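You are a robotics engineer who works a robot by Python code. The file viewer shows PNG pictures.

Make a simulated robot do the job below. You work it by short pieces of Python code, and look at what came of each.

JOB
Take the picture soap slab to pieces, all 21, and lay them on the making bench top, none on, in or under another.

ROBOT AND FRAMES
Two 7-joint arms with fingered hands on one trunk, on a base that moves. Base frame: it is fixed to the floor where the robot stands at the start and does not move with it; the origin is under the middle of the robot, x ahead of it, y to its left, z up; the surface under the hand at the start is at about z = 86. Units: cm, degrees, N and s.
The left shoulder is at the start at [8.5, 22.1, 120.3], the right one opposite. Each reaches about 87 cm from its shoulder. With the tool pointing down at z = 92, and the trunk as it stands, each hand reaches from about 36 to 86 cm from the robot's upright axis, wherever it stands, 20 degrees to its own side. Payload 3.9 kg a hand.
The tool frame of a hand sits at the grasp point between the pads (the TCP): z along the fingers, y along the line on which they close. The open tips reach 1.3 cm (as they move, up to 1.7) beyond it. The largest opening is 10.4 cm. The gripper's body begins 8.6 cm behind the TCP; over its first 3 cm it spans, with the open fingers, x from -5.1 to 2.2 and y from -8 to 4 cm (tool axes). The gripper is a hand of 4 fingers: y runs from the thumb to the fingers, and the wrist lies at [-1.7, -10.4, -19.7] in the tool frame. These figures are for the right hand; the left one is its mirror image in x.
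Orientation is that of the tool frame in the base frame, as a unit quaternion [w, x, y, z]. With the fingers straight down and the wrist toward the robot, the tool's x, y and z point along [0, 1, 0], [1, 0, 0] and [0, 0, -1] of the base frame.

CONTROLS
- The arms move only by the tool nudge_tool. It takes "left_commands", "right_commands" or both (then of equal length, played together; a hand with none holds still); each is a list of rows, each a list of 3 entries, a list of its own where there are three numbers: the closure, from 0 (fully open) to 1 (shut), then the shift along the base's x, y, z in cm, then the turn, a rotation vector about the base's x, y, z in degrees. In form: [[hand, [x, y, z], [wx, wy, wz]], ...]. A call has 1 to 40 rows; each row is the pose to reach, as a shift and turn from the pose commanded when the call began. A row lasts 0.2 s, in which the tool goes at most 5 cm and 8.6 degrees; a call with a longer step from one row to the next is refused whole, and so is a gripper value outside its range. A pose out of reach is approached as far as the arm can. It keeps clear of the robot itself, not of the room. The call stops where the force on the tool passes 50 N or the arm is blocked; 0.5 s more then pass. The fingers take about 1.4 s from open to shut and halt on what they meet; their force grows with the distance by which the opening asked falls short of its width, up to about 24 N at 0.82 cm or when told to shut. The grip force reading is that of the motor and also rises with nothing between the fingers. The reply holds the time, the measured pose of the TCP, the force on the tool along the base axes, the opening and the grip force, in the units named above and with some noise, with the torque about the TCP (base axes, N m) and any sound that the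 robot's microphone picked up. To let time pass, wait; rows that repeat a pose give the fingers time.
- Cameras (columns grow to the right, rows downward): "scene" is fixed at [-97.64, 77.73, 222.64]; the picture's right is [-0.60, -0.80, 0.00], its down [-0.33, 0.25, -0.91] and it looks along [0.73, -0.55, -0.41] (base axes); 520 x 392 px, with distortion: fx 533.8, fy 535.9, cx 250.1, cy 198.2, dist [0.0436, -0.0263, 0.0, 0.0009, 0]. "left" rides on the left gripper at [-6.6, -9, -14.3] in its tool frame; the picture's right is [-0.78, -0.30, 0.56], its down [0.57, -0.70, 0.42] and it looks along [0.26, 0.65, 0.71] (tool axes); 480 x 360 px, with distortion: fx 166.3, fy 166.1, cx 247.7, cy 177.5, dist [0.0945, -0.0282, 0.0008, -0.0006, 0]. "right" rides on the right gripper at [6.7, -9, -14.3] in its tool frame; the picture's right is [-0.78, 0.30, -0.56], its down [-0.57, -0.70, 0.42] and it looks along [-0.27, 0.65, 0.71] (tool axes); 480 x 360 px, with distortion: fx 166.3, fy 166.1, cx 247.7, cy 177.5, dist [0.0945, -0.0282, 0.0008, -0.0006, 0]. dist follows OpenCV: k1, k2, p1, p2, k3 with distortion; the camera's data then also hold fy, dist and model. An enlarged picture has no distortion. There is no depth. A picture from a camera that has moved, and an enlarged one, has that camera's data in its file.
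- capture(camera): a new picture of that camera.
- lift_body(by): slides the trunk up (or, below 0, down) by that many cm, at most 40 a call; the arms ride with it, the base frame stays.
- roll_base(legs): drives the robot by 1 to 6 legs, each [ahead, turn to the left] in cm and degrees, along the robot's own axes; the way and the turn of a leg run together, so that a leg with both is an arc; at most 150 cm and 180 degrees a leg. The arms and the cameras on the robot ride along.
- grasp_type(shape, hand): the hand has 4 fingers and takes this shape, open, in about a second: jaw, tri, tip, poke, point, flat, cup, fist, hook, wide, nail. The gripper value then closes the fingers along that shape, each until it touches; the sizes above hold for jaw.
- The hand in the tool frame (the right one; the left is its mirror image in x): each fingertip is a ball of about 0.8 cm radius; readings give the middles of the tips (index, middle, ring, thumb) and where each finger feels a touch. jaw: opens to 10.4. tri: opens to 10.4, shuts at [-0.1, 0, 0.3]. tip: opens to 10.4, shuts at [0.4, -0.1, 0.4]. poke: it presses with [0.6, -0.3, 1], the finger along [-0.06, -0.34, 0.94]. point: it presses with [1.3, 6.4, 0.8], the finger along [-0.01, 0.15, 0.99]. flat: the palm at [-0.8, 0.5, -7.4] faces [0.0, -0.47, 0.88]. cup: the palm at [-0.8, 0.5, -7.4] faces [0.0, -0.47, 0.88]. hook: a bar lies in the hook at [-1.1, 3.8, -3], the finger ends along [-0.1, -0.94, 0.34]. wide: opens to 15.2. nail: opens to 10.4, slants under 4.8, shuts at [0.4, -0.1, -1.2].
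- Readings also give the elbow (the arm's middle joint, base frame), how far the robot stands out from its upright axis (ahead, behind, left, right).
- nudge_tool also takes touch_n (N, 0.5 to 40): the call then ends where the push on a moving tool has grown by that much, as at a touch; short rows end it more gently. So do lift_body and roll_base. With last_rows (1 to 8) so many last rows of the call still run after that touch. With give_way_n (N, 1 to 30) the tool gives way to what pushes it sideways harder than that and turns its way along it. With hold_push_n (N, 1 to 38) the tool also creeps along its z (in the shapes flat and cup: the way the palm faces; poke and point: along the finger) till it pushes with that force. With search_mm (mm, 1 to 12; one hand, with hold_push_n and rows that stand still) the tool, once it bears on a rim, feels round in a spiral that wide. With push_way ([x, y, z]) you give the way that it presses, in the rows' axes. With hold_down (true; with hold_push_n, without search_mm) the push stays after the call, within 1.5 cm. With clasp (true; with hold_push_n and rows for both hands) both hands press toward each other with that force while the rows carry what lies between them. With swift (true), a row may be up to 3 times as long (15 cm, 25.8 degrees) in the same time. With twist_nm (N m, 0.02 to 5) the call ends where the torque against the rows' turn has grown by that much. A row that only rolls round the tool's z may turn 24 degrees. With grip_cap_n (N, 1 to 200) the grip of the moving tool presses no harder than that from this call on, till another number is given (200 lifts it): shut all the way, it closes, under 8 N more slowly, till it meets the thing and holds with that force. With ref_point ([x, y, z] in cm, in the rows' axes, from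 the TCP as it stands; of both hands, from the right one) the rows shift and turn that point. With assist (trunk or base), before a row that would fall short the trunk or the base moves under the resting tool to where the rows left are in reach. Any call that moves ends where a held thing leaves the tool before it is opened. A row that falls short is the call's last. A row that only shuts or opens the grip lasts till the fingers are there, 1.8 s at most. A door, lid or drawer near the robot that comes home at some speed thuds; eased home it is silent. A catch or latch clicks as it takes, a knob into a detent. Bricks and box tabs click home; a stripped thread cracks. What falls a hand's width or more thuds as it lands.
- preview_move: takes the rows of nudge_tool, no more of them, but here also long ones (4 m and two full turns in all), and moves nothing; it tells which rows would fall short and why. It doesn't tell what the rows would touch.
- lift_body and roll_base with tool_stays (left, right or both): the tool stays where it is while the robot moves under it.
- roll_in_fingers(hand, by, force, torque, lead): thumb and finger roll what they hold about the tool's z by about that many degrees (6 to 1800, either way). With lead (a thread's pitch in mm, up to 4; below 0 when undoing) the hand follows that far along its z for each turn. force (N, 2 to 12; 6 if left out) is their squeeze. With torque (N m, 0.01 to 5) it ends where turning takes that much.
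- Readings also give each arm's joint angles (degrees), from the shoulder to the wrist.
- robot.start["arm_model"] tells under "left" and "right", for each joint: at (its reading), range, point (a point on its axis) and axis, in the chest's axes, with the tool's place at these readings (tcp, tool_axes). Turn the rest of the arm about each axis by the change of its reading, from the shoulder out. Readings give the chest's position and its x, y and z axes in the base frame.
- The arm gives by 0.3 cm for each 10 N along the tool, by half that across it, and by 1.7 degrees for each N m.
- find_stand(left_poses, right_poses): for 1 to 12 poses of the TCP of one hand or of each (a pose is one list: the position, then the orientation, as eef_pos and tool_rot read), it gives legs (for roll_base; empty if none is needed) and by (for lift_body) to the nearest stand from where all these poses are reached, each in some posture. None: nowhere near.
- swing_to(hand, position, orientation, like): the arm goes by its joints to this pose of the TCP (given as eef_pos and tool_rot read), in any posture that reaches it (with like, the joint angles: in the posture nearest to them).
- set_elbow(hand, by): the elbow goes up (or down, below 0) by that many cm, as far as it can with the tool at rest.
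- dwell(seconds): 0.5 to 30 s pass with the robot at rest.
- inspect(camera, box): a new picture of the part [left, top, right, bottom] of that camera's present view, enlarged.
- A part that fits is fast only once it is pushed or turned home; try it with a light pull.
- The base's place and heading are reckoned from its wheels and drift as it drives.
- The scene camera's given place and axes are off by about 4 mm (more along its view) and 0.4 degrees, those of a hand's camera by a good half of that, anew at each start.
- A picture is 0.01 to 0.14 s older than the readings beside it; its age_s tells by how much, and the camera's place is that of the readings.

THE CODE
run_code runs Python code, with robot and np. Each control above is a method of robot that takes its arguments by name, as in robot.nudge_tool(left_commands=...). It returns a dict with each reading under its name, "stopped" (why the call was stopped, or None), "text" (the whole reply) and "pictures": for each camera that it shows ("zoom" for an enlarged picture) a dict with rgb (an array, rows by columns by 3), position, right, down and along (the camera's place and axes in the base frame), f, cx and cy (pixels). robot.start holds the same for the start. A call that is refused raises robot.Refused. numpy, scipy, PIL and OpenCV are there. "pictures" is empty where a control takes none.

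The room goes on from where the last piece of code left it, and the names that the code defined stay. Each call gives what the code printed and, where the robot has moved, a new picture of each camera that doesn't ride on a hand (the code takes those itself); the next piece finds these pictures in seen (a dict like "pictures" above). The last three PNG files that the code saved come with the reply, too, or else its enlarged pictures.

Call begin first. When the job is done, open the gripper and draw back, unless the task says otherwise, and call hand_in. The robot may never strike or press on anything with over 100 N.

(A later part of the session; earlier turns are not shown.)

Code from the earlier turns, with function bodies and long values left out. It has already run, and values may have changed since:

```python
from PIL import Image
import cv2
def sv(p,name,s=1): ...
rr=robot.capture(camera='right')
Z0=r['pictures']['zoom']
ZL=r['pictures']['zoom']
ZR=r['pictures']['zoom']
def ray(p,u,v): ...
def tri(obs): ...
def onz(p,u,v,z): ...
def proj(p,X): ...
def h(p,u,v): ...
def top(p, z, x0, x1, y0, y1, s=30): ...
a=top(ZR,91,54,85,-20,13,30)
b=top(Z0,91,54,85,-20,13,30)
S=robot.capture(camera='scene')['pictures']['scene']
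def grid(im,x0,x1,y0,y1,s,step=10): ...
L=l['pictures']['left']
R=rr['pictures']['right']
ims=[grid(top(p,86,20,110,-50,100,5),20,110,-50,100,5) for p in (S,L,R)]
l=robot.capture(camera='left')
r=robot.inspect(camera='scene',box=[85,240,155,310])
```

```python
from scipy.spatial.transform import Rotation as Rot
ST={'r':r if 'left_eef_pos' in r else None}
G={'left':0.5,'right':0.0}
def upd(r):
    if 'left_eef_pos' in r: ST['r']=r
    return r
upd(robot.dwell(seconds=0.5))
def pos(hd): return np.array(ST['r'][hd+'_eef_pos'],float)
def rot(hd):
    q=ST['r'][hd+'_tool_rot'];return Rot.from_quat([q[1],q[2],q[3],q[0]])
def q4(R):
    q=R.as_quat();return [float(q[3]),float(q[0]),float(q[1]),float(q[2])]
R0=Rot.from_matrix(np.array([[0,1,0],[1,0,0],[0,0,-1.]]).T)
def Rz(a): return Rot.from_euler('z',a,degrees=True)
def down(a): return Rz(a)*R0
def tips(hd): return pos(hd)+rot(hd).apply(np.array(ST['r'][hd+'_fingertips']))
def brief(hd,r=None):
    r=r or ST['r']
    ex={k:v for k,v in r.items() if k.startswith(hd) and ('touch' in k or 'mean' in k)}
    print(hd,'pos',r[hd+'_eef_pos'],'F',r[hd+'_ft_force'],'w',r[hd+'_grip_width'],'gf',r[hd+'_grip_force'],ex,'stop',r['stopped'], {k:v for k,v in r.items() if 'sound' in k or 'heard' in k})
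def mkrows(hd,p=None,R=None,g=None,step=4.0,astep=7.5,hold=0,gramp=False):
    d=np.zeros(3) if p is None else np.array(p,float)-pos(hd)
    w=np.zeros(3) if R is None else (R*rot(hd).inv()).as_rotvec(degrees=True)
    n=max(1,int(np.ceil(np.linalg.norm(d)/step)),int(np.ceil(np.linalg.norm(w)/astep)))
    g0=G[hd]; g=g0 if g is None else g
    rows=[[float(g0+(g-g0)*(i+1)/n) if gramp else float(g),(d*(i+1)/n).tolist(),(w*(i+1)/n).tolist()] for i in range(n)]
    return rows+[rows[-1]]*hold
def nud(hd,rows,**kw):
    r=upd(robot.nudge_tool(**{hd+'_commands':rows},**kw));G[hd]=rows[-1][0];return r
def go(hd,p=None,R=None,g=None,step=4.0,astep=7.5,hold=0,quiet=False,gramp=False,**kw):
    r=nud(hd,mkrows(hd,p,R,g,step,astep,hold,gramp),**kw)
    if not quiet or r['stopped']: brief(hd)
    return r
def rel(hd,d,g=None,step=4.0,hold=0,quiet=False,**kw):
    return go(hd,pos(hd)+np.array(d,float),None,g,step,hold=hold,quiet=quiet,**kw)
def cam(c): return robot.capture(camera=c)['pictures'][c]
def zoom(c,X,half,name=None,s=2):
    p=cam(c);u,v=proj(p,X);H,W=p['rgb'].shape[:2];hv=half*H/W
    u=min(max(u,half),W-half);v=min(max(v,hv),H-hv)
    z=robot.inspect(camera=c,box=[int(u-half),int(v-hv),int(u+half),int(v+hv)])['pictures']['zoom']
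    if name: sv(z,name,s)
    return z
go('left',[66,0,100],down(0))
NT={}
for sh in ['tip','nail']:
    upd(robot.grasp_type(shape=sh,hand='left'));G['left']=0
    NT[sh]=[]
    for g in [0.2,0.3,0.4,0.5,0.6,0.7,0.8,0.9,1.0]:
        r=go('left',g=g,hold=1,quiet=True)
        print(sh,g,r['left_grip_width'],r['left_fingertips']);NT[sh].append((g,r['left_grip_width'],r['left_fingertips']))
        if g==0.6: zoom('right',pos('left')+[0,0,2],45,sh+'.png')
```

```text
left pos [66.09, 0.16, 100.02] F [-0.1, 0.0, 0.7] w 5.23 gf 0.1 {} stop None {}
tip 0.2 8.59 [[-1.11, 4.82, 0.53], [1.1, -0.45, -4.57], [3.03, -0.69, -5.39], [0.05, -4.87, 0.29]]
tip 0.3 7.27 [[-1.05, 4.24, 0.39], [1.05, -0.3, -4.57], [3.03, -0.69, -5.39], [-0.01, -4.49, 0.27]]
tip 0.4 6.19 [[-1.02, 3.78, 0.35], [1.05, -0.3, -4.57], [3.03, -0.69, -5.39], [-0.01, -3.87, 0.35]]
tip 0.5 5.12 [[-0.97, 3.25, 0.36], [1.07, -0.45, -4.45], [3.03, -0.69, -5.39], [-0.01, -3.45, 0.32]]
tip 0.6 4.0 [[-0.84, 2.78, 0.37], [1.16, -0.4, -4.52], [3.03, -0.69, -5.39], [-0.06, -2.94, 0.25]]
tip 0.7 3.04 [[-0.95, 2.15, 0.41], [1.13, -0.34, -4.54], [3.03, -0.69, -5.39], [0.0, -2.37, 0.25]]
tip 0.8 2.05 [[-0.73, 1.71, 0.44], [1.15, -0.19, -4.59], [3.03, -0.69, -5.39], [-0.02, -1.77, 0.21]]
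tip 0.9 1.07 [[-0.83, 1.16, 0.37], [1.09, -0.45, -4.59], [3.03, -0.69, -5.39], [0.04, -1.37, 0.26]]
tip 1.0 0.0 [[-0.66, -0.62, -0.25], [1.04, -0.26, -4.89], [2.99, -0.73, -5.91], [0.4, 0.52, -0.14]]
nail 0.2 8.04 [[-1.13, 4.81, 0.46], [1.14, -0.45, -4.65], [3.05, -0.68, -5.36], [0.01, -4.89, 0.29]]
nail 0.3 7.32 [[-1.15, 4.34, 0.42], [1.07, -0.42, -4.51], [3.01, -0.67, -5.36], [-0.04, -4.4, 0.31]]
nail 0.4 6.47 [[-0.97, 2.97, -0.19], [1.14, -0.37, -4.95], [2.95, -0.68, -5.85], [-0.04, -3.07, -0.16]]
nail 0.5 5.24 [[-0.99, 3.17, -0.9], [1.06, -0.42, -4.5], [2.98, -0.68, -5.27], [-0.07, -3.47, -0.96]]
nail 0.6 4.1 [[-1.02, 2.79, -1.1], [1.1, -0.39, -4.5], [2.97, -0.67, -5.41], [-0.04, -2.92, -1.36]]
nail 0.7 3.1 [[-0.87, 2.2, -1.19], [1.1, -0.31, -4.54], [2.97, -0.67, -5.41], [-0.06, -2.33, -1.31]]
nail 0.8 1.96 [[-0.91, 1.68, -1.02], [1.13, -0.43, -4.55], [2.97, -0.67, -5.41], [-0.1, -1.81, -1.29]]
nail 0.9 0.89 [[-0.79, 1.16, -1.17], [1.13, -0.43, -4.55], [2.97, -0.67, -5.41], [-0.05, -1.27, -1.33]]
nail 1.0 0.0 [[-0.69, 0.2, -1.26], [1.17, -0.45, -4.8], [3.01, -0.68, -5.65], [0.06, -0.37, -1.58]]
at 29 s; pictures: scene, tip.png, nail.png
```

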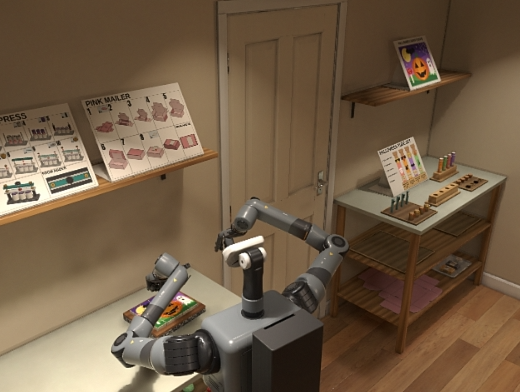

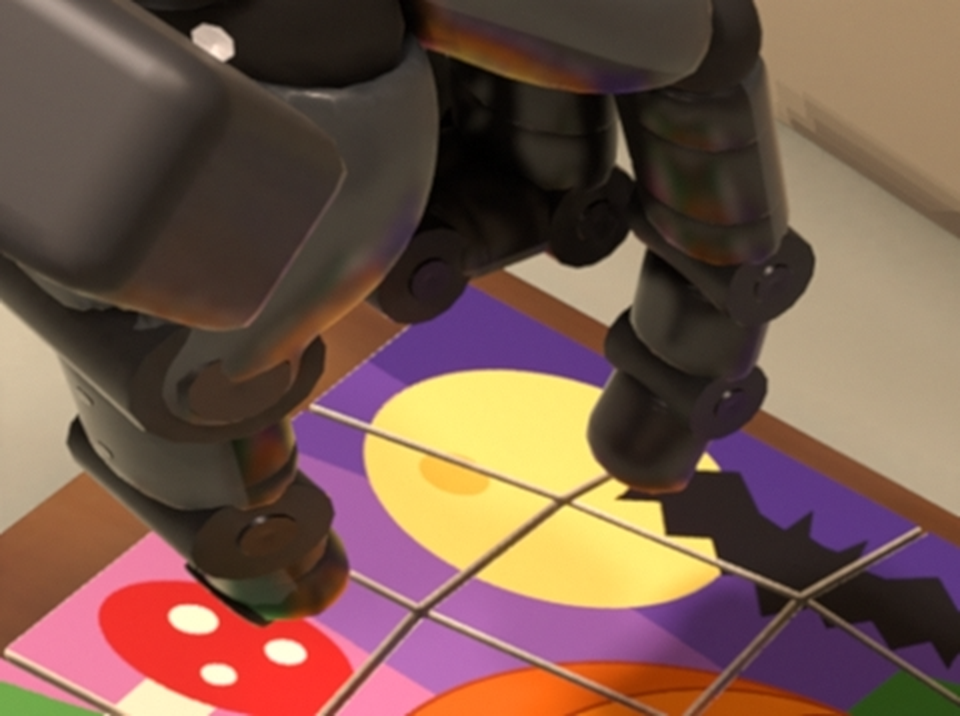

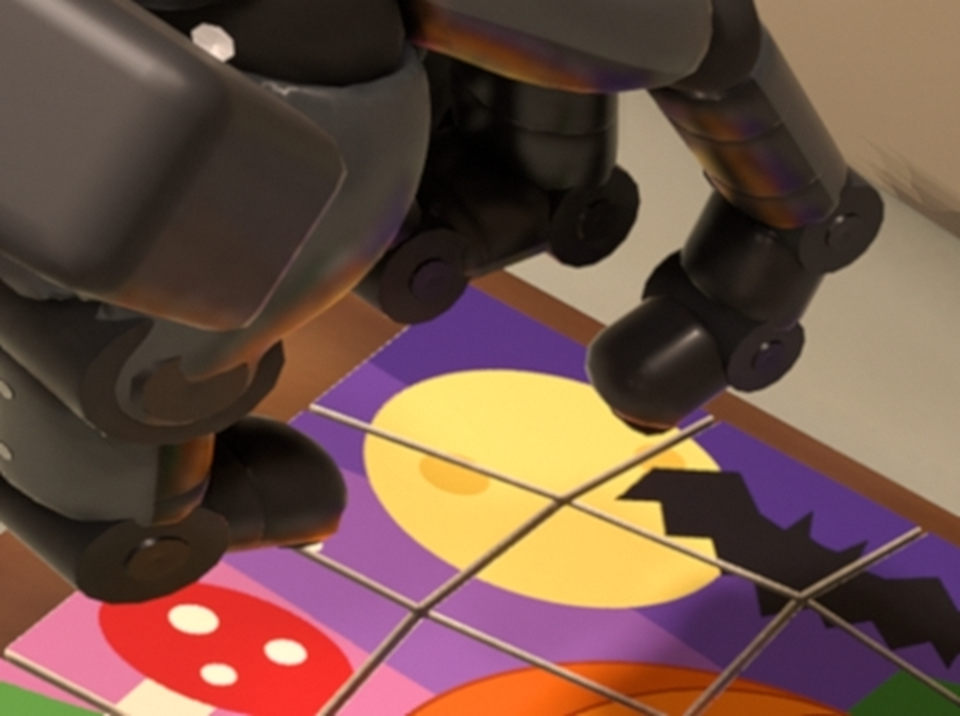

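```python
upd(robot.grasp_type(shape='tip',hand='left'));G['left']=0
C=np.array([69.8,-3.2,91.])
def viewpose(C,a,z=102,off=(-9,0)):
    R=down(a); p=np.array(C)-R.apply([off[0],off[1],0]); p[2]=z; return p,R
for a in [0,-45,-90,-135,45,90]:
    p,R=viewpose(C,a)
    d=p-pos('left');w=(R*rot('left').inv()).as_rotvec(degrees=True)
    r=robot.preview_move(left_commands=[[0.6,d.tolist(),w.tolist()]]);print(a,p,r['text'])
```

```text
0 [ 69.8   5.8 102. ] every row is in reach
left fingertips at the last pose, as now bent (base frame): [[75.3, 4.5, 101.8], [69.1, 6.8, 106.6], [68.8, 8.7, 107.4], [63.5, 5.7, 101.9]]
-45 [ 76.16396103   3.16396103 102.        ] every row is in reach
left fingertips at the last pose, as now bent (base frame): [[79.1, -1.9, 101.8], [76.3, 4.1, 106.6], [77.5, 5.7, 107.4], [71.6, 7.3, 101.9]]
-90 [ 78.8  -3.2 102. ] left hand would fall short: row 1 (row 1: the arm is stretched; short by 3.9 cm and 25.0 degrees; no clear posture reaches the last pose from here; it does with the base 20.0 cm ahead and 0.0 to the left; with assist the robot looks for a place from which the rows are in reach)
left fingertips at the last pose, as now bent (base frame): [[77.3, -9.1, 101.8], [79.6, -2.9, 106.6], [81.5, -2.6, 107.4], [78.5, 2.7, 101.9]]
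-135 [ 76.16396103  -9.56396103 102.        ] left hand would fall short: row 1 (row 1: the arm is stretched; short by 6.0 cm and 57.0 degrees; no clear posture reaches the last pose from here; it does with the base 30.0 cm ahead and 0.0 to the left; with assist the robot looks for a place from which the rows are in reach)
left fingertips at the last pose, as now bent (base frame): [[70.9, -12.9, 101.8], [76.9, -10.1, 106.6], [78.5, -11.2, 107.4], [80.1, -5.4, 101.9]]
45 [ 63.43603897   3.16396103 102.        ] every row is in reach
left fingertips at the last pose, as now bent (base frame): [[68.1, 6.3, 101.8], [62.1, 3.6, 106.6], [60.5, 4.7, 107.4], [58.9, -1.1, 101.9]]
90 [ 60.8  -3.2 102. ] every row is in reach
left fingertips at the last pose, as now bent (base frame): [[61.7, 2.5, 101.8], [59.4, -3.7, 106.6], [57.5, -4.0, 107.4], [60.5, -9.3, 101.9]]
at 32 s; pictures: scene
```

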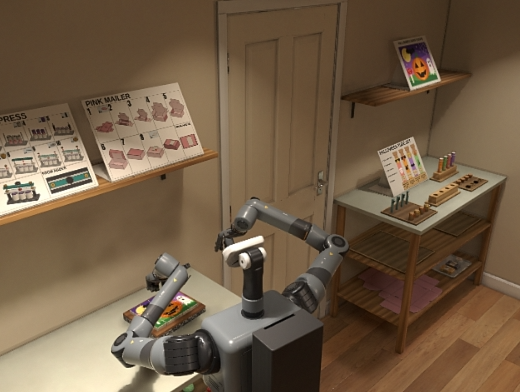

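```python
def slabzoom(c,pts,m=6):
    p=cam(c);uv=proj(p,pts);H,W=p['rgb'].shape[:2]
    b=[max(0,uv[:,0].min()-m),max(0,uv[:,1].min()-m),min(W,uv[:,0].max()+m),min(H,uv[:,1].max()+m)]
    z=robot.inspect(camera=c,box=[int(x) for x in b])['pictures']['zoom'];z['cam']=c
    return z
SL=np.array([[59.1,5.5,91],[63.8,-15.5,91],[80.7,-11.9,91],[75.9,9.25,91]])
V=[]
for a,z,off in [(0,102,(-9,0)),(-35,101,(-9,-3)),(25,100,(-14,4)),(55,102,(-8,-2)),(0,104,(-18,5))]:
    p,R=viewpose(C,a,z,off); go('left',p,R,g=0.6,hold=2)
    V.append(slabzoom('left',SL))
V.append(slabzoom('right',SL))
ims=[top(v,91,56,84,-18,12,15) for v in V]
Image.fromarray(np.vstack([np.hstack(ims[:3]),np.hstack(ims[3:])])).save('a.png')
```

```text
left pos [69.65, 5.7, 102.13] F [0.6, 0.1, 0.4] w 4.43 gf 6.2 {'left_mean force': [0.46, 0.4, 0.13]} stop None {}
left pos [77.34, 2.43, 100.8] F [-0.2, 0.1, 0.4] w 4.11 gf 0.1 {'left_mean force': [0.43, -0.13, -0.18]} stop None {}
left pos [60.28, 7.78, 100.1] F [-0.9, -0.4, 0.5] w 4.11 gf 0.1 {'left_mean force': [-0.72, 0.64, -0.01]} stop None {}
left pos [64.27, 3.16, 101.99] F [0.7, 0.0, -0.2] w 4.11 gf 0.2 {'left_mean force': [-0.21, -0.16, -0.16]} stop None {}
left pos [64.91, 14.6, 104.07] F [0.0, 0.1, 1.2] w 4.11 gf 0.0 {'left_mean force': [-0.21, -0.3, 0.02]} stop None {}
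at 43 s; pictures: scene, a.png
```

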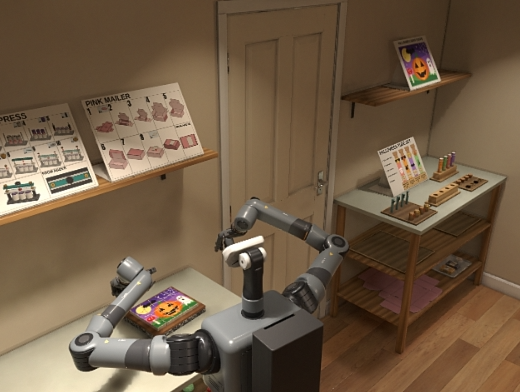

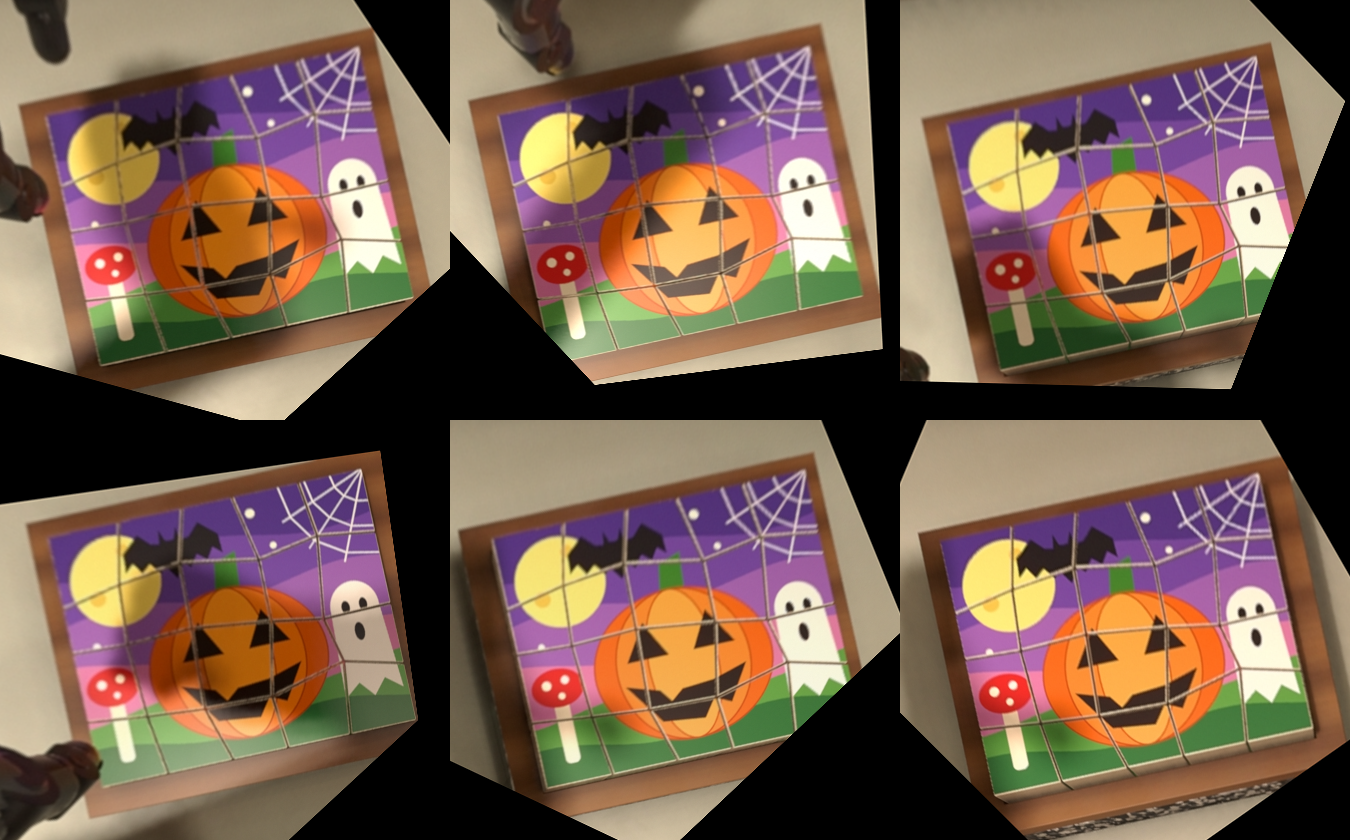

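```python
from scipy.optimize import least_squares
BOX=(56,84,-18,12);SC=25
def t2w(uv,box=BOX,s=SC): uv=np.asarray(uv,float);return np.stack([box[1]-(uv[...,1]+.5)/s,box[3]-(uv[...,0]+.5)/s],-1)
def w2t(xy,box=BOX,s=SC): xy=np.asarray(xy,float);return np.stack([(box[3]-xy[...,1])*s-.5,(box[1]-xy[...,0])*s-.5],-1)
def norm(im):
    g=cv2.cvtColor(im,cv2.COLOR_RGB2GRAY).astype(np.float32)+10
    g=np.log(g);g=cv2.GaussianBlur(g,(0,0),1.5)-cv2.GaussianBlur(g,(0,0),10);return g
VV=V+[dict(ZL,cam='left'),dict(ZR,cam='right')]
T=[top(v,91,*BOX,SC) for v in VV];N=[norm(t) for t in T]
ref=4
mask=np.zeros(N[0].shape,np.uint8);c=SL[:,:2].mean(0);cv2.fillPoly(mask,[w2t(c+(SL[:,:2]-c)*0.86).astype(np.int32)],255)
P=cv2.goodFeaturesToTrack(N[ref],70,0.03,22,mask=mask,blockSize=9)[:,0].astype(int)
obs=[]
for j,(u,v) in enumerate(P):
    tp=N[ref][v-18:v+19,u-18:u+19]
    for i in range(len(VV)):
        m=cv2.matchTemplate(N[i][v-43:v+44,u-43:u+44],tp,cv2.TM_CCOEFF_NORMED);_,mx,_,(a,b)=cv2.minMaxLoc(m)
        if mx>0.85 and 0<a<50 and 0<b<50:
            da=.5*(m[b,a-1]-m[b,a+1])/(m[b,a-1]-2*m[b,a]+m[b,a+1]);db=.5*(m[b-1,a]-m[b+1,a])/(m[b-1,a]-2*m[b,a]+m[b+1,a])
            xy=t2w([u+a-25+da,v+b-25+db]);obs.append((i,j,proj(VV[i],[*xy,91])))
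print(len(P),len(obs))
def corr(p,e):
    M=np.array([p['right'],p['down'],p['along']],float).T
    U,_,Vt=np.linalg.svd(M);M=U@Vt
    M2=M@Rot.from_rotvec(e[3:],degrees=True).as_matrix()
    q=dict(p);q['position']=np.array(p['position'])+M@e[:3];q['right'],q['down'],q['along']=M2.T;return q
def onzv(p,uv,z):
    uv=np.atleast_2d(uv);d=np.array(p['along'])+((uv[:,:1]-p['cx'])/p['f'])*np.array(p['right'])+((uv[:,1:]-p['cy'])/p['f'])*np.array(p['down'])
    return p['position']+d*((z-p['position'][2])/d[:,2:3])
OI=np.array([o[0] for o in obs]);OJ=np.array([o[1] for o in obs]);OU=np.array([o[2] for o in obs])
def res(x,full=False):
    E={'left':x[:6],'right':x[6:12]};W=np.zeros((len(obs),2))
    for i,v in enumerate(VV):
        W[OI==i]=onzv(corr(v,E[v['cam']]),OU[OI==i],x[12])[:,:2]
    M=np.array([W[OJ==j].mean(0) for j in range(len(P))])
    r=(W-M[OJ])
    if full: return r
    return np.r_[r.ravel()/0.1,x[:3]/.25,x[3:6]/.25,x[6:9]/.25,x[9:12]/.25]
s=least_squares(res,np.r_[np.zeros(12),91],loss='soft_l1');print(s.x.round(3))
r0=res(np.r_[np.zeros(12),91],1);r1=res(s.x,1)
for i in range(len(VV)): print(i,(OI==i).sum(),r0[OI==i].mean(0).round(3),r1[OI==i].mean(0).round(3),r1[OI==i].std(0).round(3))
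```

```text
70 528
[ 1.5200e-01 -4.5000e-02 -2.9400e-01 -1.9400e-01 -1.1600e-01  1.8700e-01
  4.0700e-01  3.8800e-01  4.7800e-01  1.6700e-01  2.9000e-02 -1.4600e-01
  9.0196e+01]
0 66 [ 0.243 -0.084] [0.089 0.033] [0.026 0.028]
1 64 [ 0.299 -0.157] [-0.044 -0.006] [0.027 0.017]
2 66 [-0.222 -0.021] [-0.078  0.023] [0.047 0.024]
3 62 [ 0.116 -0.219] [ 0.015 -0.03 ] [0.032 0.044]
4 70 [0.064 0.14 ] [0.008 0.007] [0.013 0.024]
5 66 [-0.276  0.132] [0.002 0.013] [0.016 0.019]
6 69 [0.063 0.072] [ 0.008 -0.03 ] [0.025 0.032]
7 65 [-0.282  0.109] [-0.002 -0.011] [0.013 0.021]
at 43 s; pictures: none, as the robot has not moved
```

```python
def touch(hd,dz,n=2,step=0.25):
    r=rel(hd,[0,0,-dz],step=step,touch_n=n)
    r=upd(robot.dwell(seconds=0.6));brief(hd);print(tips(hd)[[0,3]].round(2));return r
go('left',[62,22,96],down(0))
go('left',[62,22,89.5])
r=touch('left',4);print(r['text'])
rel('left',[0,0,8])
go('left',[69,-3,96]);go('left',[69,-3,93.3])
r=touch('left',3)
rel('left',[0,0,5])
```

```text
left pos [62.07, 22.11, 95.93] F [-1.0, 0.1, 0.1] w 4.11 gf 0.1 {} stop None {}
left pos [61.97, 22.1, 89.49] F [0.3, -0.1, 0.4] w 4.11 gf 0.1 {} stop None {}
left pos [61.93, 22.0, 87.35] F [0.0, 0.8, 0.8] w 4.1 gf 0.0 {'left_touch': [[-1.44, 2.96, 1.3], None, None, None]} stop stopped in row 11 (left hand): the force on the tool changed by as much as was asked; the commanded pose now lies on the row's line, as far along as the tool got {}
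left pos [61.94, 22.0, 87.34] F [0.3, 0.0, 0.7] w 4.15 gf 0.1 {'left_mean force': [-0.15, 0.13, 0.45], 'left_touch': [[-1.43, 2.85, 1.32], None, None, [-0.39, -3.41, 1.31]]} stop None {}
[[64.74 21.05 86.89]
 [58.95 22.05 86.97]]
t: 48.6
left_eef_pos: [61.94, 22.0, 87.34]
left_tool_rot: [-0.001, 0.709, 0.705, 0.0]
left_ft_force: [0.3, 0.0, 0.7]
left_mean force: [-0.15, 0.13, 0.45]
left_ft_torque: [-0.01, 0.01, -0.03]
left_grip_width: 4.15
left_grip_force: 0.1
left_shape: tip
left_fingertips: [[-0.93, 2.81, 0.44], [1.08, -0.44, -4.68], [2.94, -0.69, -5.41], [0.03, -2.99, 0.37]]
left_touch: [[-1.43, 2.85, 1.32], -, -, [-0.39, -3.41, 1.31]]
left_joint angles: [41.6, 63.8, -59.4, 107.8, 35.4, -57.6, 63.5]
left_elbow: [24.09, 45.14, 111.39]
right_eef_pos: [55.28, -24.86, 114.61]
right_tool_rot: [0.001, 0.707, 0.708, 0.0]
right_ft_force: [0.2, -0.3, 0.5]
right_mean force: [-0.18, -0.37, -0.04]
right_ft_torque: [-0.01, -0.01, 0.01]
right_grip_width: 10.36
right_grip_force: 0.0
right_shape: jaw
right_fingertips: [[1.22, 5.89, 0.29], [-1.09, 5.96, 0.41], [-3.48, 6.09, -0.03], [0.01, -5.95, 0.0]]
right_joint angles: [59.7, 87.0, -35.0, 105.8, -99.0, 77.9, -144.8]
right_elbow: [19.96, -48.2, 125.46]
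trunk travel left (down, up): [-65.2, 28.8]
robot x, y, heading: [-0.0, 0.32, -0.3]
stands out: [67.2, 23.5, 52.1, 55.1]
chest position: [0.05, -0.06, 120.02]
chest axes: [[1.0, 0.0, -0.0001], [0.0, 1.0, 0.0], [0.0001, 0.0, 1.0]]
left pos [61.76, 21.88, 95.38] F [0.0, 0.6, -1.1] w 4.1 gf 0.0 {} stop None {}
left pos [69.06, -2.59, 95.73] F [-0.2, 0.7, -0.5] w 4.08 gf 0.0 {} stop None {}
left pos [69.11, -3.35, 93.37] F [-0.6, -0.4, 0.7] w 4.08 gf 0.0 {} stop None {}
left pos [69.14, -3.23, 91.93] F [0.3, -0.5, 0.2] w 4.14 gf 0.1 {} stop stopped in row 8 (left hand): the force on the tool changed by as much as was asked; the commanded pose now lies on the row's line, as far along as the tool got {}
left pos [69.13, -3.23, 91.92] F [0.7, -0.1, 1.0] w 4.16 gf 0.1 {'left_mean force': [-0.38, 0.05, 0.4]} stop None {}
[[71.91 -4.11 91.47]
 [66.11 -3.21 91.59]]
left pos [69.21, -3.36, 97.01] F [0.3, 0.3, -0.7] w 4.17 gf 0.0 {} stop None {}
at 56 s; pictures: scene
```

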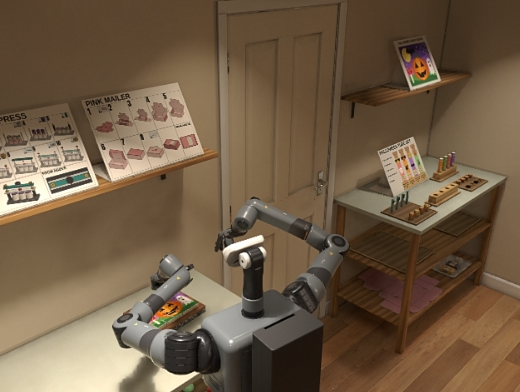

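```python
ZT=90.6;ZB=86.02
s=least_squares(lambda x:res(np.r_[x,ZT]),np.zeros(12),loss='soft_l1');print(s.x.round(3))
E={'left':s.x[:6],'right':s.x[6:12]}
r1=res(np.r_[s.x,ZT],1)
for i in range(len(VV)): print(i,(OI==i).sum(),r1[OI==i].mean(0).round(3),r1[OI==i].std(0).round(3))
def cc(p): return corr(p,E[p['cam']])
SC=36
Ts=[top(cc(v),ZT,*BOX,SC) for v in VV]
REF=np.median(np.array([Ts[i] for i in (1,3,4,5,7)]),0).astype(np.uint8)
Image.fromarray(REF).save('a.png');Image.fromarray(Ts[1]).save('b.png')
```

```text
[-0.071 -0.214 -0.581 -0.187 -0.121  0.192  0.623  0.24   0.204  0.189
  0.026 -0.125]
0 66 [0.088 0.033] [0.026 0.028]
1 64 [-0.044 -0.006] [0.027 0.017]
2 66 [-0.081  0.022] [0.047 0.024]
3 62 [ 0.017 -0.03 ] [0.032 0.044]
4 70 [0.008 0.007] [0.013 0.024]
5 66 [0.002 0.013] [0.015 0.019]
6 69 [ 0.009 -0.03 ] [0.024 0.032]
7 65 [-0.002 -0.011] [0.013 0.02 ]
at 56 s; pictures: a.png, b.png
```

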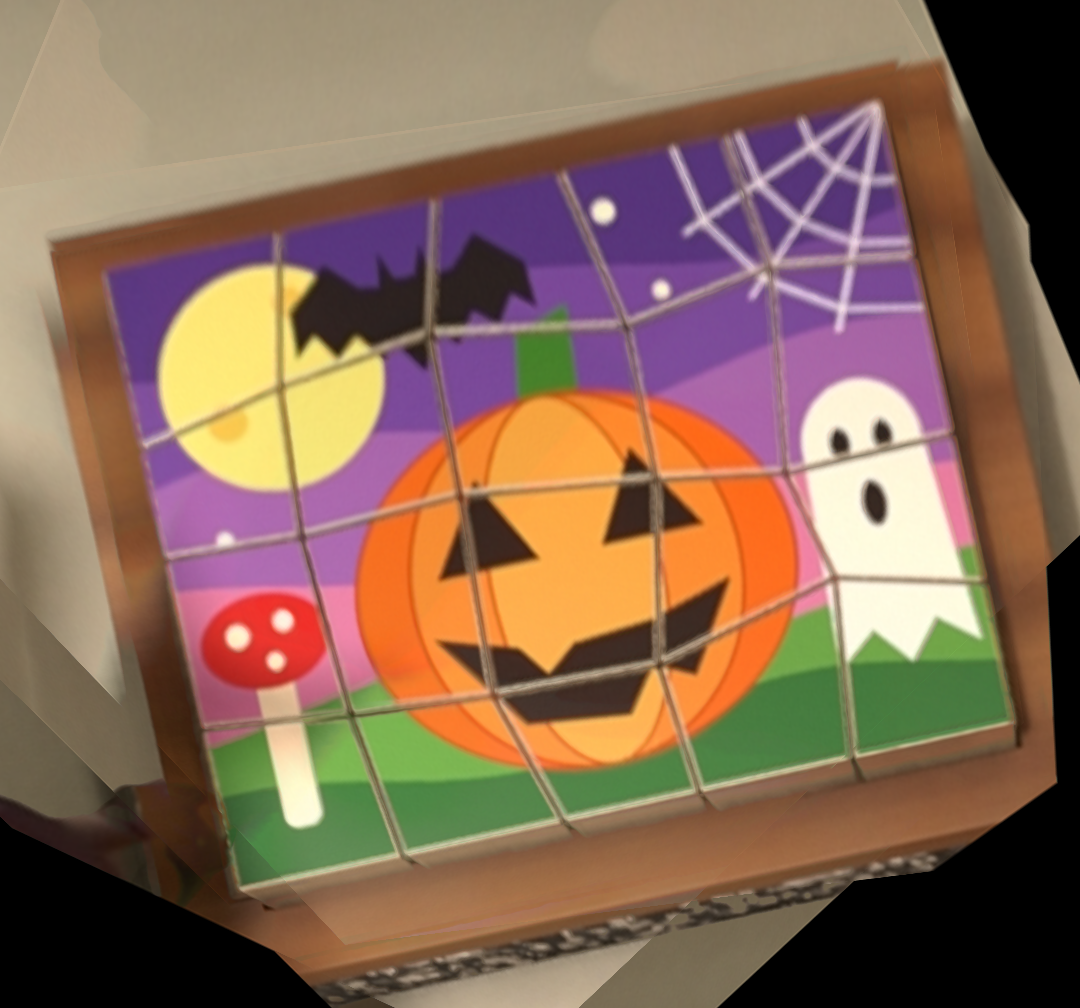

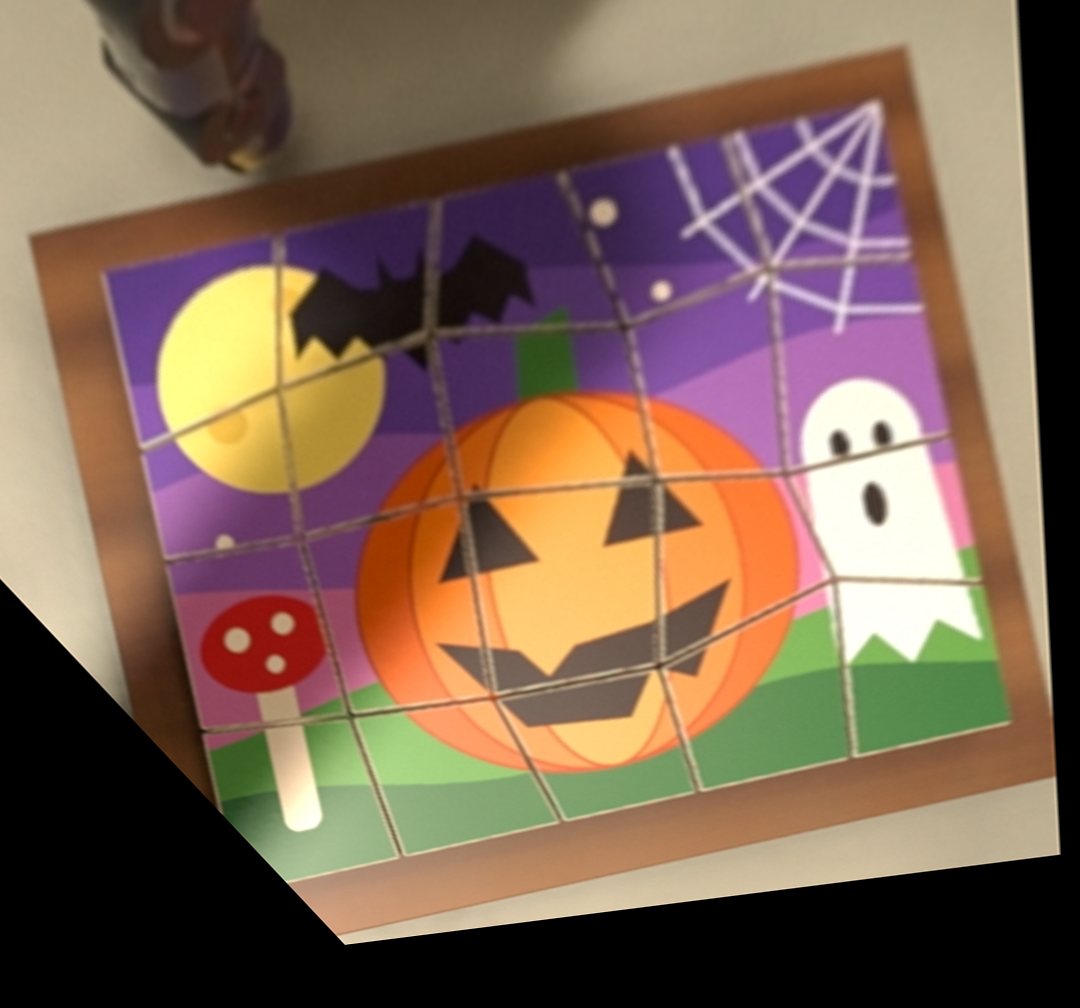

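```python
NP=np.array([[(238,892),(402,857),(563,822),(699,792),(854,758),(1013,723)],
[(201,730),(352,714),(495,694),(660,663),(834,577),(983,581)],
[(164,558),(302,537),(463,494),(657,478),(787,471),(951,434)],
[(140,447),(281,387),(431,331),(626,324),(769,268),(913,257)],
[(102,271),(278,233),(437,199),(562,173),(727,137),(879,101)]],float)
NW=t2w(NP,BOX,36)
def shrink(P,d):
    P=np.array(P);c=P.mean(0);L=[]
    for i in range(len(P)):
        a,b=P[i],P[(i+1)%len(P)];t=(b-a)/np.linalg.norm(b-a);n=np.array([-t[1],t[0]])
        if n@(c-a)<0:n=-n
        L.append((n,n@a+d))
    return np.array([np.linalg.solve([L[i-1][0],L[i][0]],[L[i-1][1],L[i][1]]) for i in range(len(P))])
POLY0={(r,c):shrink([NW[r,c],NW[r,c+1],NW[r+1,c+1],NW[r+1,c]],0.07) for r in range(4) for c in range(5)}
def gfor(sep): return float(np.clip((11.85-sep)/10.35,0,1))
def pinch(a,b,hd='left'):
    a=np.array(a);b=np.array(b);d=b-a;L=np.linalg.norm(d);sg=1 if hd=='left' else -1
    yaw=np.degrees(np.arctan2(d[1],d[0]))+sg*np.degrees(np.arcsin(.95/(L+1.6)))
    R=down(yaw);p=(a+b)/2-R.apply([-.475*sg,-.09,0])[:2]
    return p,R,L,yaw
def fine(hd,p,R=None,g=None,**kw):
    go(hd,p,R,g,hold=2,quiet=True,**kw)
    if np.linalg.norm(pos(hd)-p)>0.08 or (R is not None and (R*rot(hd).inv()).magnitude()>0.008): go(hd,p,R,g,hold=2,quiet=True)
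    brief(hd)
def czoom(c,X,half,name=None,s=2):
    z=zoom(c,X,half,name,s);z['cam']=c;return z
Pl=POLY0[0,0];a,b=Pl[1],Pl[3]
p,R,L,yaw=pinch(a,b);print(p,L,yaw)
g0=gfor(L+1.6+1.9);print(g0)
go('left',[*p,96],R,g=g0,hold=2)
fine('left',np.r_[p,92.6],R)
print(tips('left')[[3,0]],a,b)
czoom('left',[*p,90.6],70,'a.png');czoom('right',[*p,90.6],40,'b.png')
```

```text
[61.54953194  3.89978199] 6.3934378441369155 64.54414558760851
0.18903982182252022
left pos [61.34, 4.03, 95.8] F [-0.1, 0.6, -0.7] w 8.66 gf 0.1 {'left_mean force': [-0.7, -0.06, -0.5]} stop None {}
left pos [61.48, 4.03, 92.54] F [-0.5, 0.6, -0.1] w 8.66 gf 0.0 {'left_mean force': [-0.04, 0.28, -0.03]} stop None {}
[[59.34918783 -0.52624361 92.26781679]
 [64.65671366  7.9868987  92.13448434]] [60.23243477  0.91173962] [63.64703319  6.31697459]
at 60 s; pictures: scene, a.png, b.png
```

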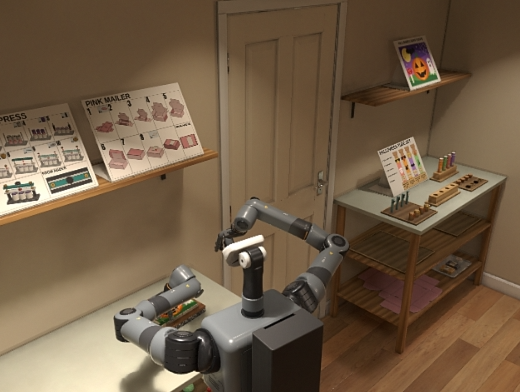

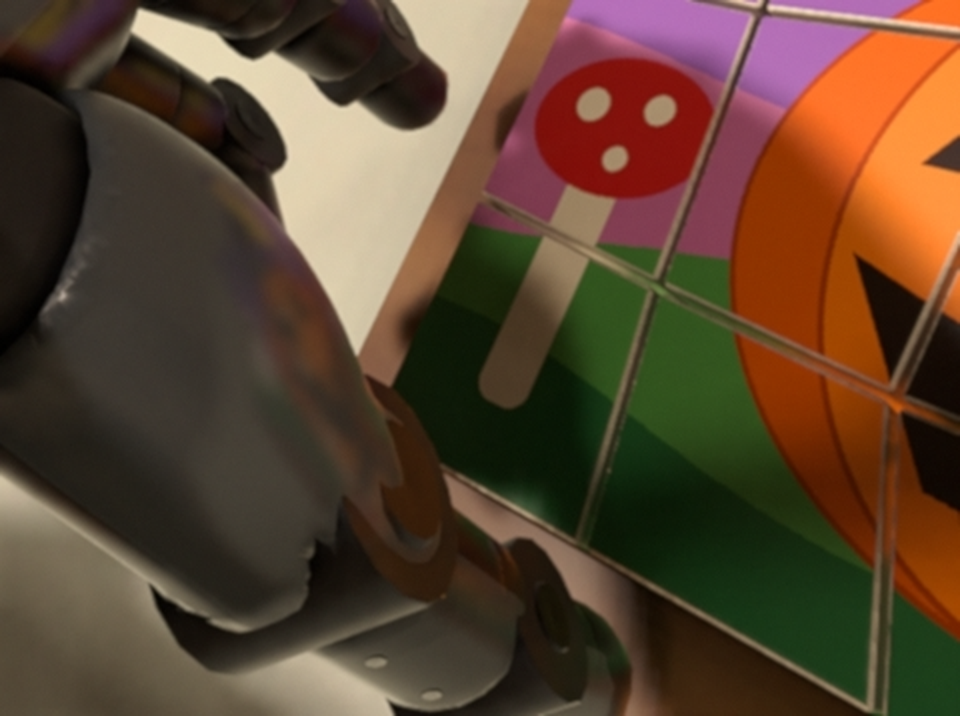

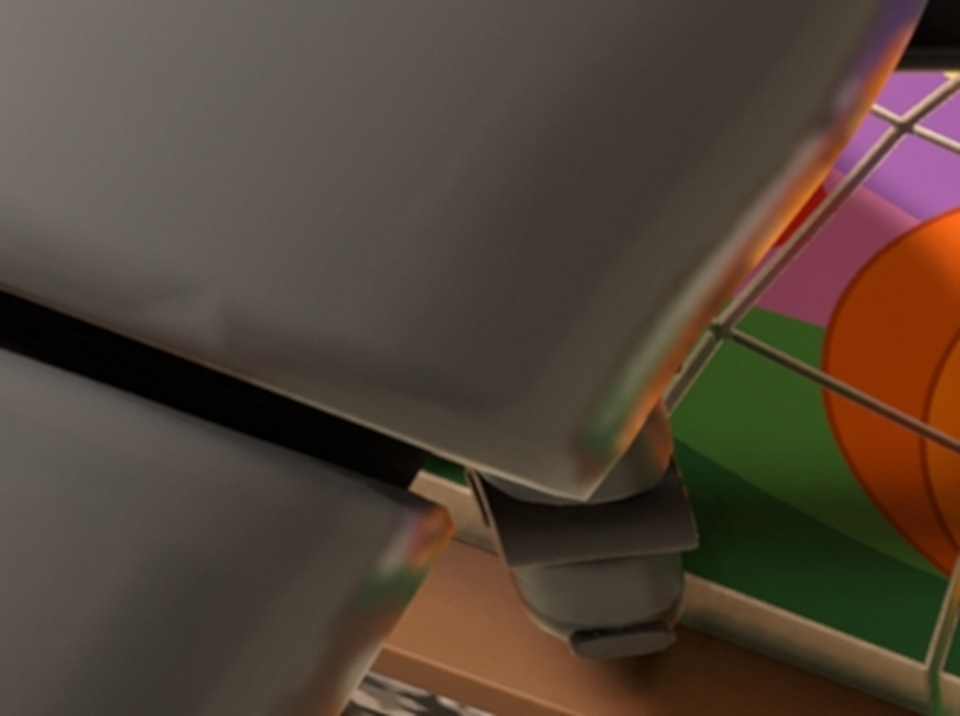

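```python
r=touch('left',2.4,n=1.5,step=0.2)
czoom('left',[*p,90.6],70,'a.png');czoom('right',[*p,90.6],40,'b.png')
```

```text
left pos [61.68, 4.04, 90.55] F [0.6, -0.1, 2.3] w 8.22 gf 6.7 {'left_touch': [[-1.44, 4.69, 1.34], None, None, [-0.25, -4.43, 0.89]]} stop stopped in row 13 (left hand): the force on the tool changed by as much as was asked; the commanded pose now lies on the row's line, as far along as the tool got {}
left pos [61.57, 3.89, 90.54] F [-1.2, -1.2, 2.6] w 8.35 gf 1.7 {'left_mean force': [-0.62, -0.12, 3.06], 'left_touch': [[-1.6, 4.8, 1.29], None, None, None]} stop None {}
[[64.37  7.35 90.03]
 [59.6  -0.3  90.07]]
at 64 s; pictures: scene, a.png, b.png
```

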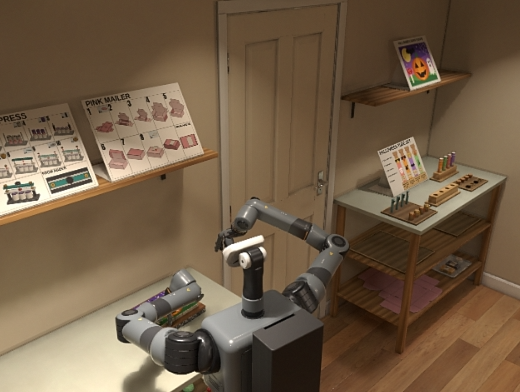

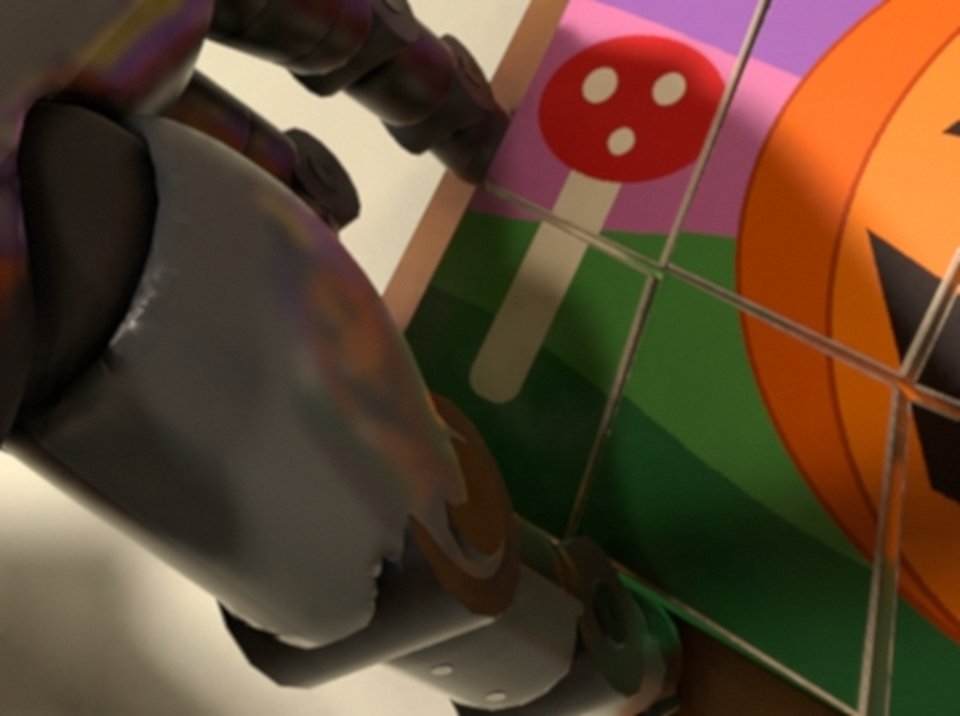

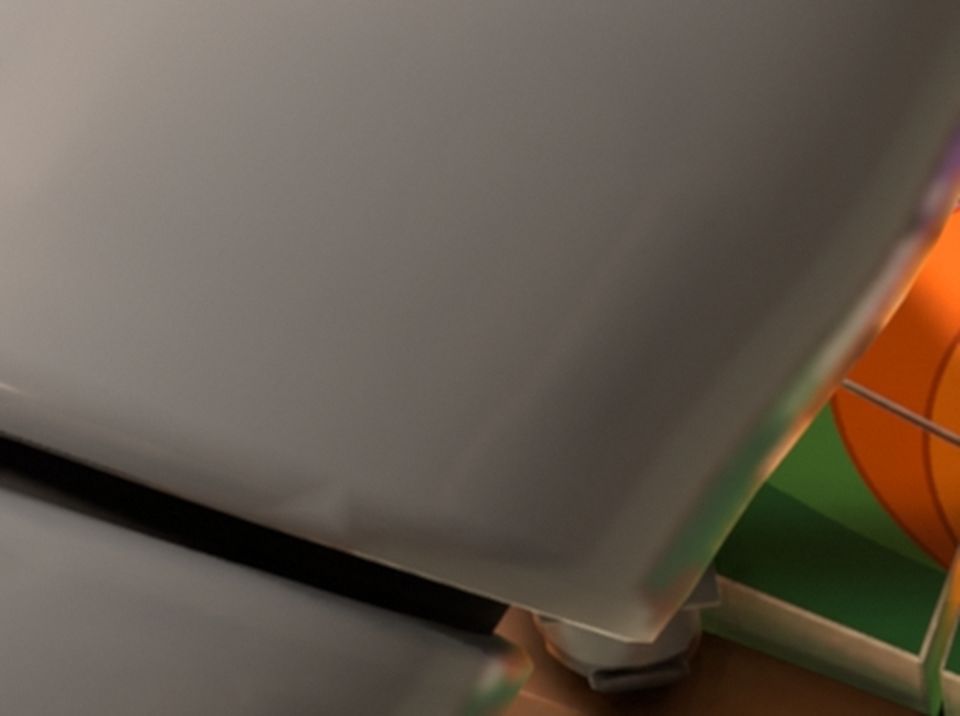

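```python
ZG=90.72
go('left',np.r_[p,ZG],hold=2);print(tips('left')[[3,0]])
din=np.array([np.cos(np.radians(-32.3)),np.sin(np.radians(-32.3))])
go('left',np.r_[p+din*0.9,ZG],step=0.15,hold=1,touch_n=5);print(tips('left')[[3,0]])
czoom('left',[*p,90.6],70,'a.png')
fine('left',np.r_[p,ZG],R);print(tips('left')[[3,0]])
z=czoom('left',[*p,90.6],80)
def overlay(z,box,s=50,zz=ZT,polys=None,hd='left',name='b.png',pts=()):
    im=top(cc(z),zz,*box,s).copy()
    for k,Pl in (polys or {}).items():
        cv2.polylines(im,[np.round(w2t(Pl,box,s)).astype(np.int32)],True,(0,255,255),1)
    if hd:
        for t in tips(hd)[[0,3]]: cv2.circle(im,tuple(int(x) for x in w2t(t[:2],box,s)),int(.8*s),(255,0,0),1)
    for t in pts: cv2.circle(im,tuple(int(x) for x in w2t(t[:2],box,s)),int(.8*s),(255,255,0),1)
    if name: Image.fromarray(im).save(name)
    return im
overlay(z,(56,71,-6,10),60,polys={(0,0):POLY0[0,0]});
```

```text
left pos [61.7, 3.88, 90.67] F [0.1, -1.0, 1.5] w 8.29 gf 0.0 {'left_mean force': [-0.16, -0.17, 0.44]} stop None {}
[[59.54206815 -0.6857672  90.46      ]
 [64.79132582  7.82144702 90.26      ]]
left pos [62.12, 3.49, 90.65] F [0.1, 0.2, -0.3] w 8.28 gf 0.0 {} stop None {}
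[[59.96206815 -1.0757672  90.44      ]
 [65.21132582  7.43144702 90.24      ]]
left pos [61.57, 3.95, 90.57] F [0.3, -0.2, 0.5] w 8.28 gf 0.0 {'left_mean force': [0.0, 0.3, -0.35]} stop None {}
[[59.37490636 -0.59791211 90.35772811]
 [64.69451566  7.86564312 90.16436361]]
at 68 s; pictures: scene, a.png, b.png
```

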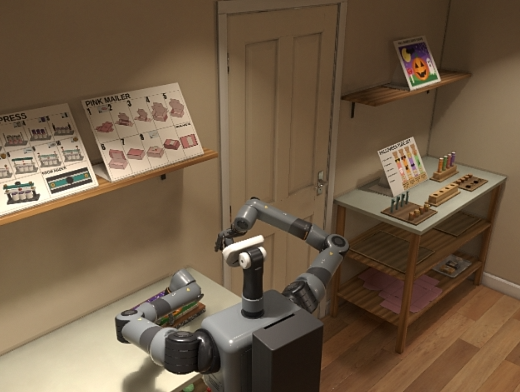

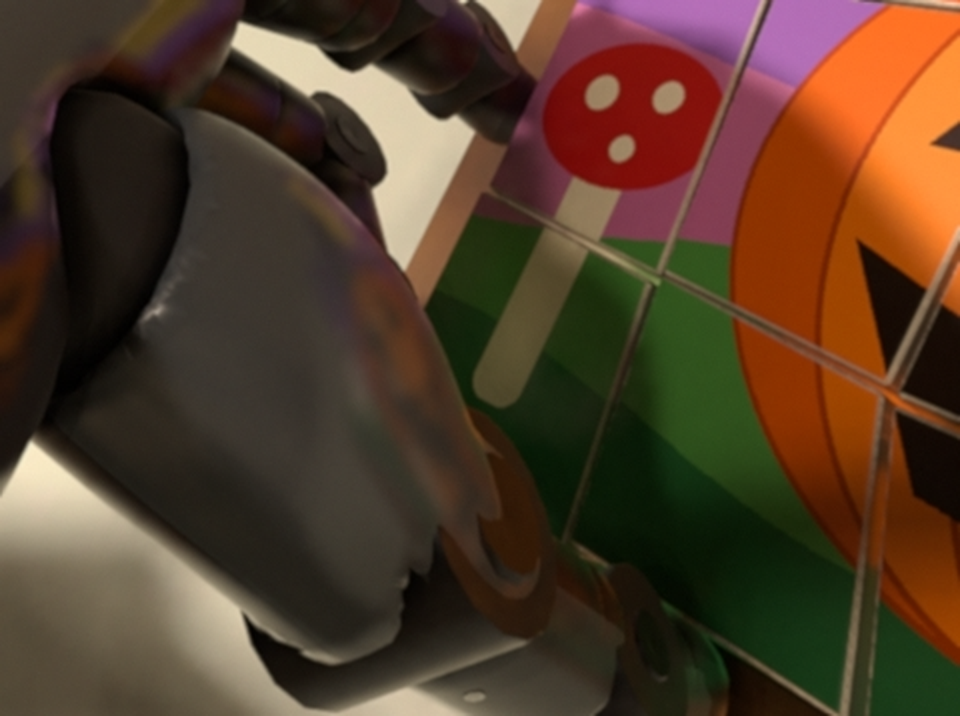

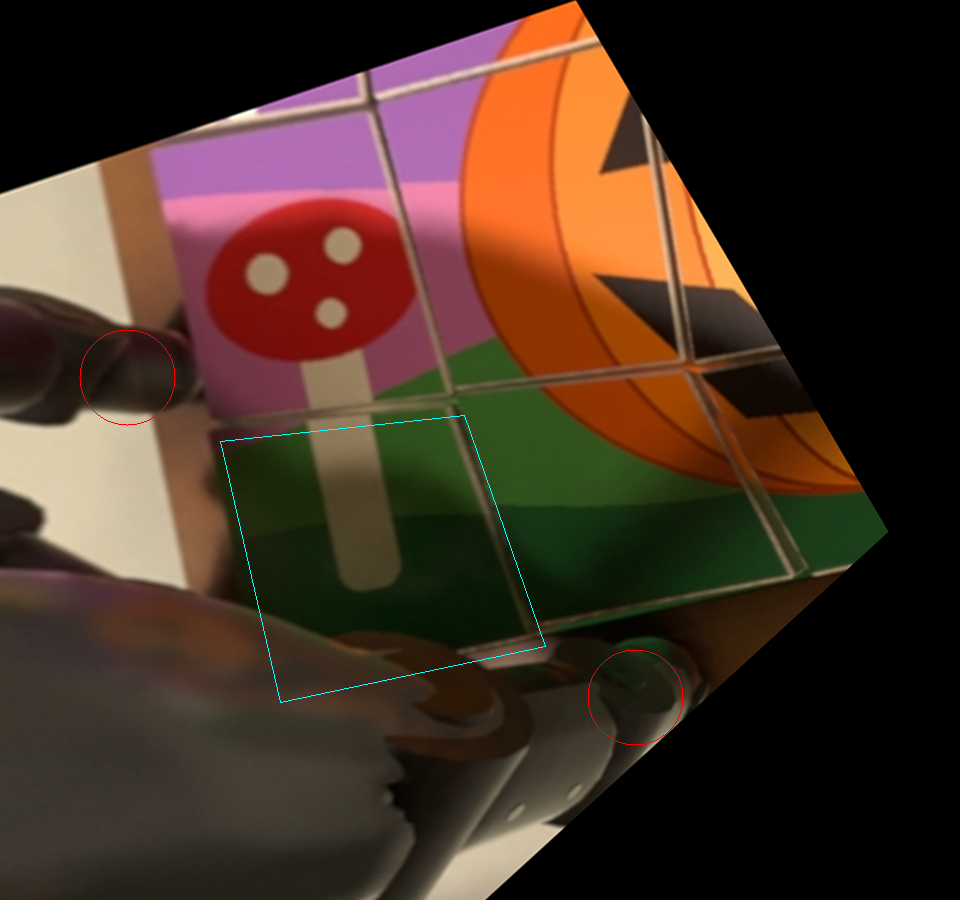

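```python
go('left',np.r_[p+din*1.5,ZG+0.05],step=0.15,hold=2,touch_n=4);print(tips('left')[[3,0]])
z=czoom('left',[*p,90.6],80);overlay(z,(56,71,-6,10),60,polys={(0,0):POLY0[0,0]},name='a.png');
go('left',np.r_[p,ZG+0.05],R,hold=2);print(tips('left')[[3,0]])
z=czoom('left',[*p,90.6],80);overlay(z,(56,71,-6,10),60,polys={(0,0):POLY0[0,0]});
```

```text
left pos [62.73, 3.2, 91.0] F [-2.9, 1.5, -0.4] w 8.32 gf 0.1 {'left_mean force': [-3.02, 0.96, -0.47], 'left_touch': [[-1.56, 4.49, 0.35], None, None, [-0.51, -4.66, 0.32]]} stop None {}
[[60.48275279 -1.45609063 90.71      ]
 [65.85371999  7.11582347 90.59      ]]
left pos [61.61, 3.72, 90.55] F [-0.1, -0.4, -0.5] w 8.24 gf 0.0 {'left_mean force': [-0.28, -0.06, 0.1]} stop None {}
[[59.36332086 -0.93621939 90.2576752 ]
 [64.73451566  7.63564312 90.14436361]]
at 72 s; pictures: scene, a.png, b.png
```

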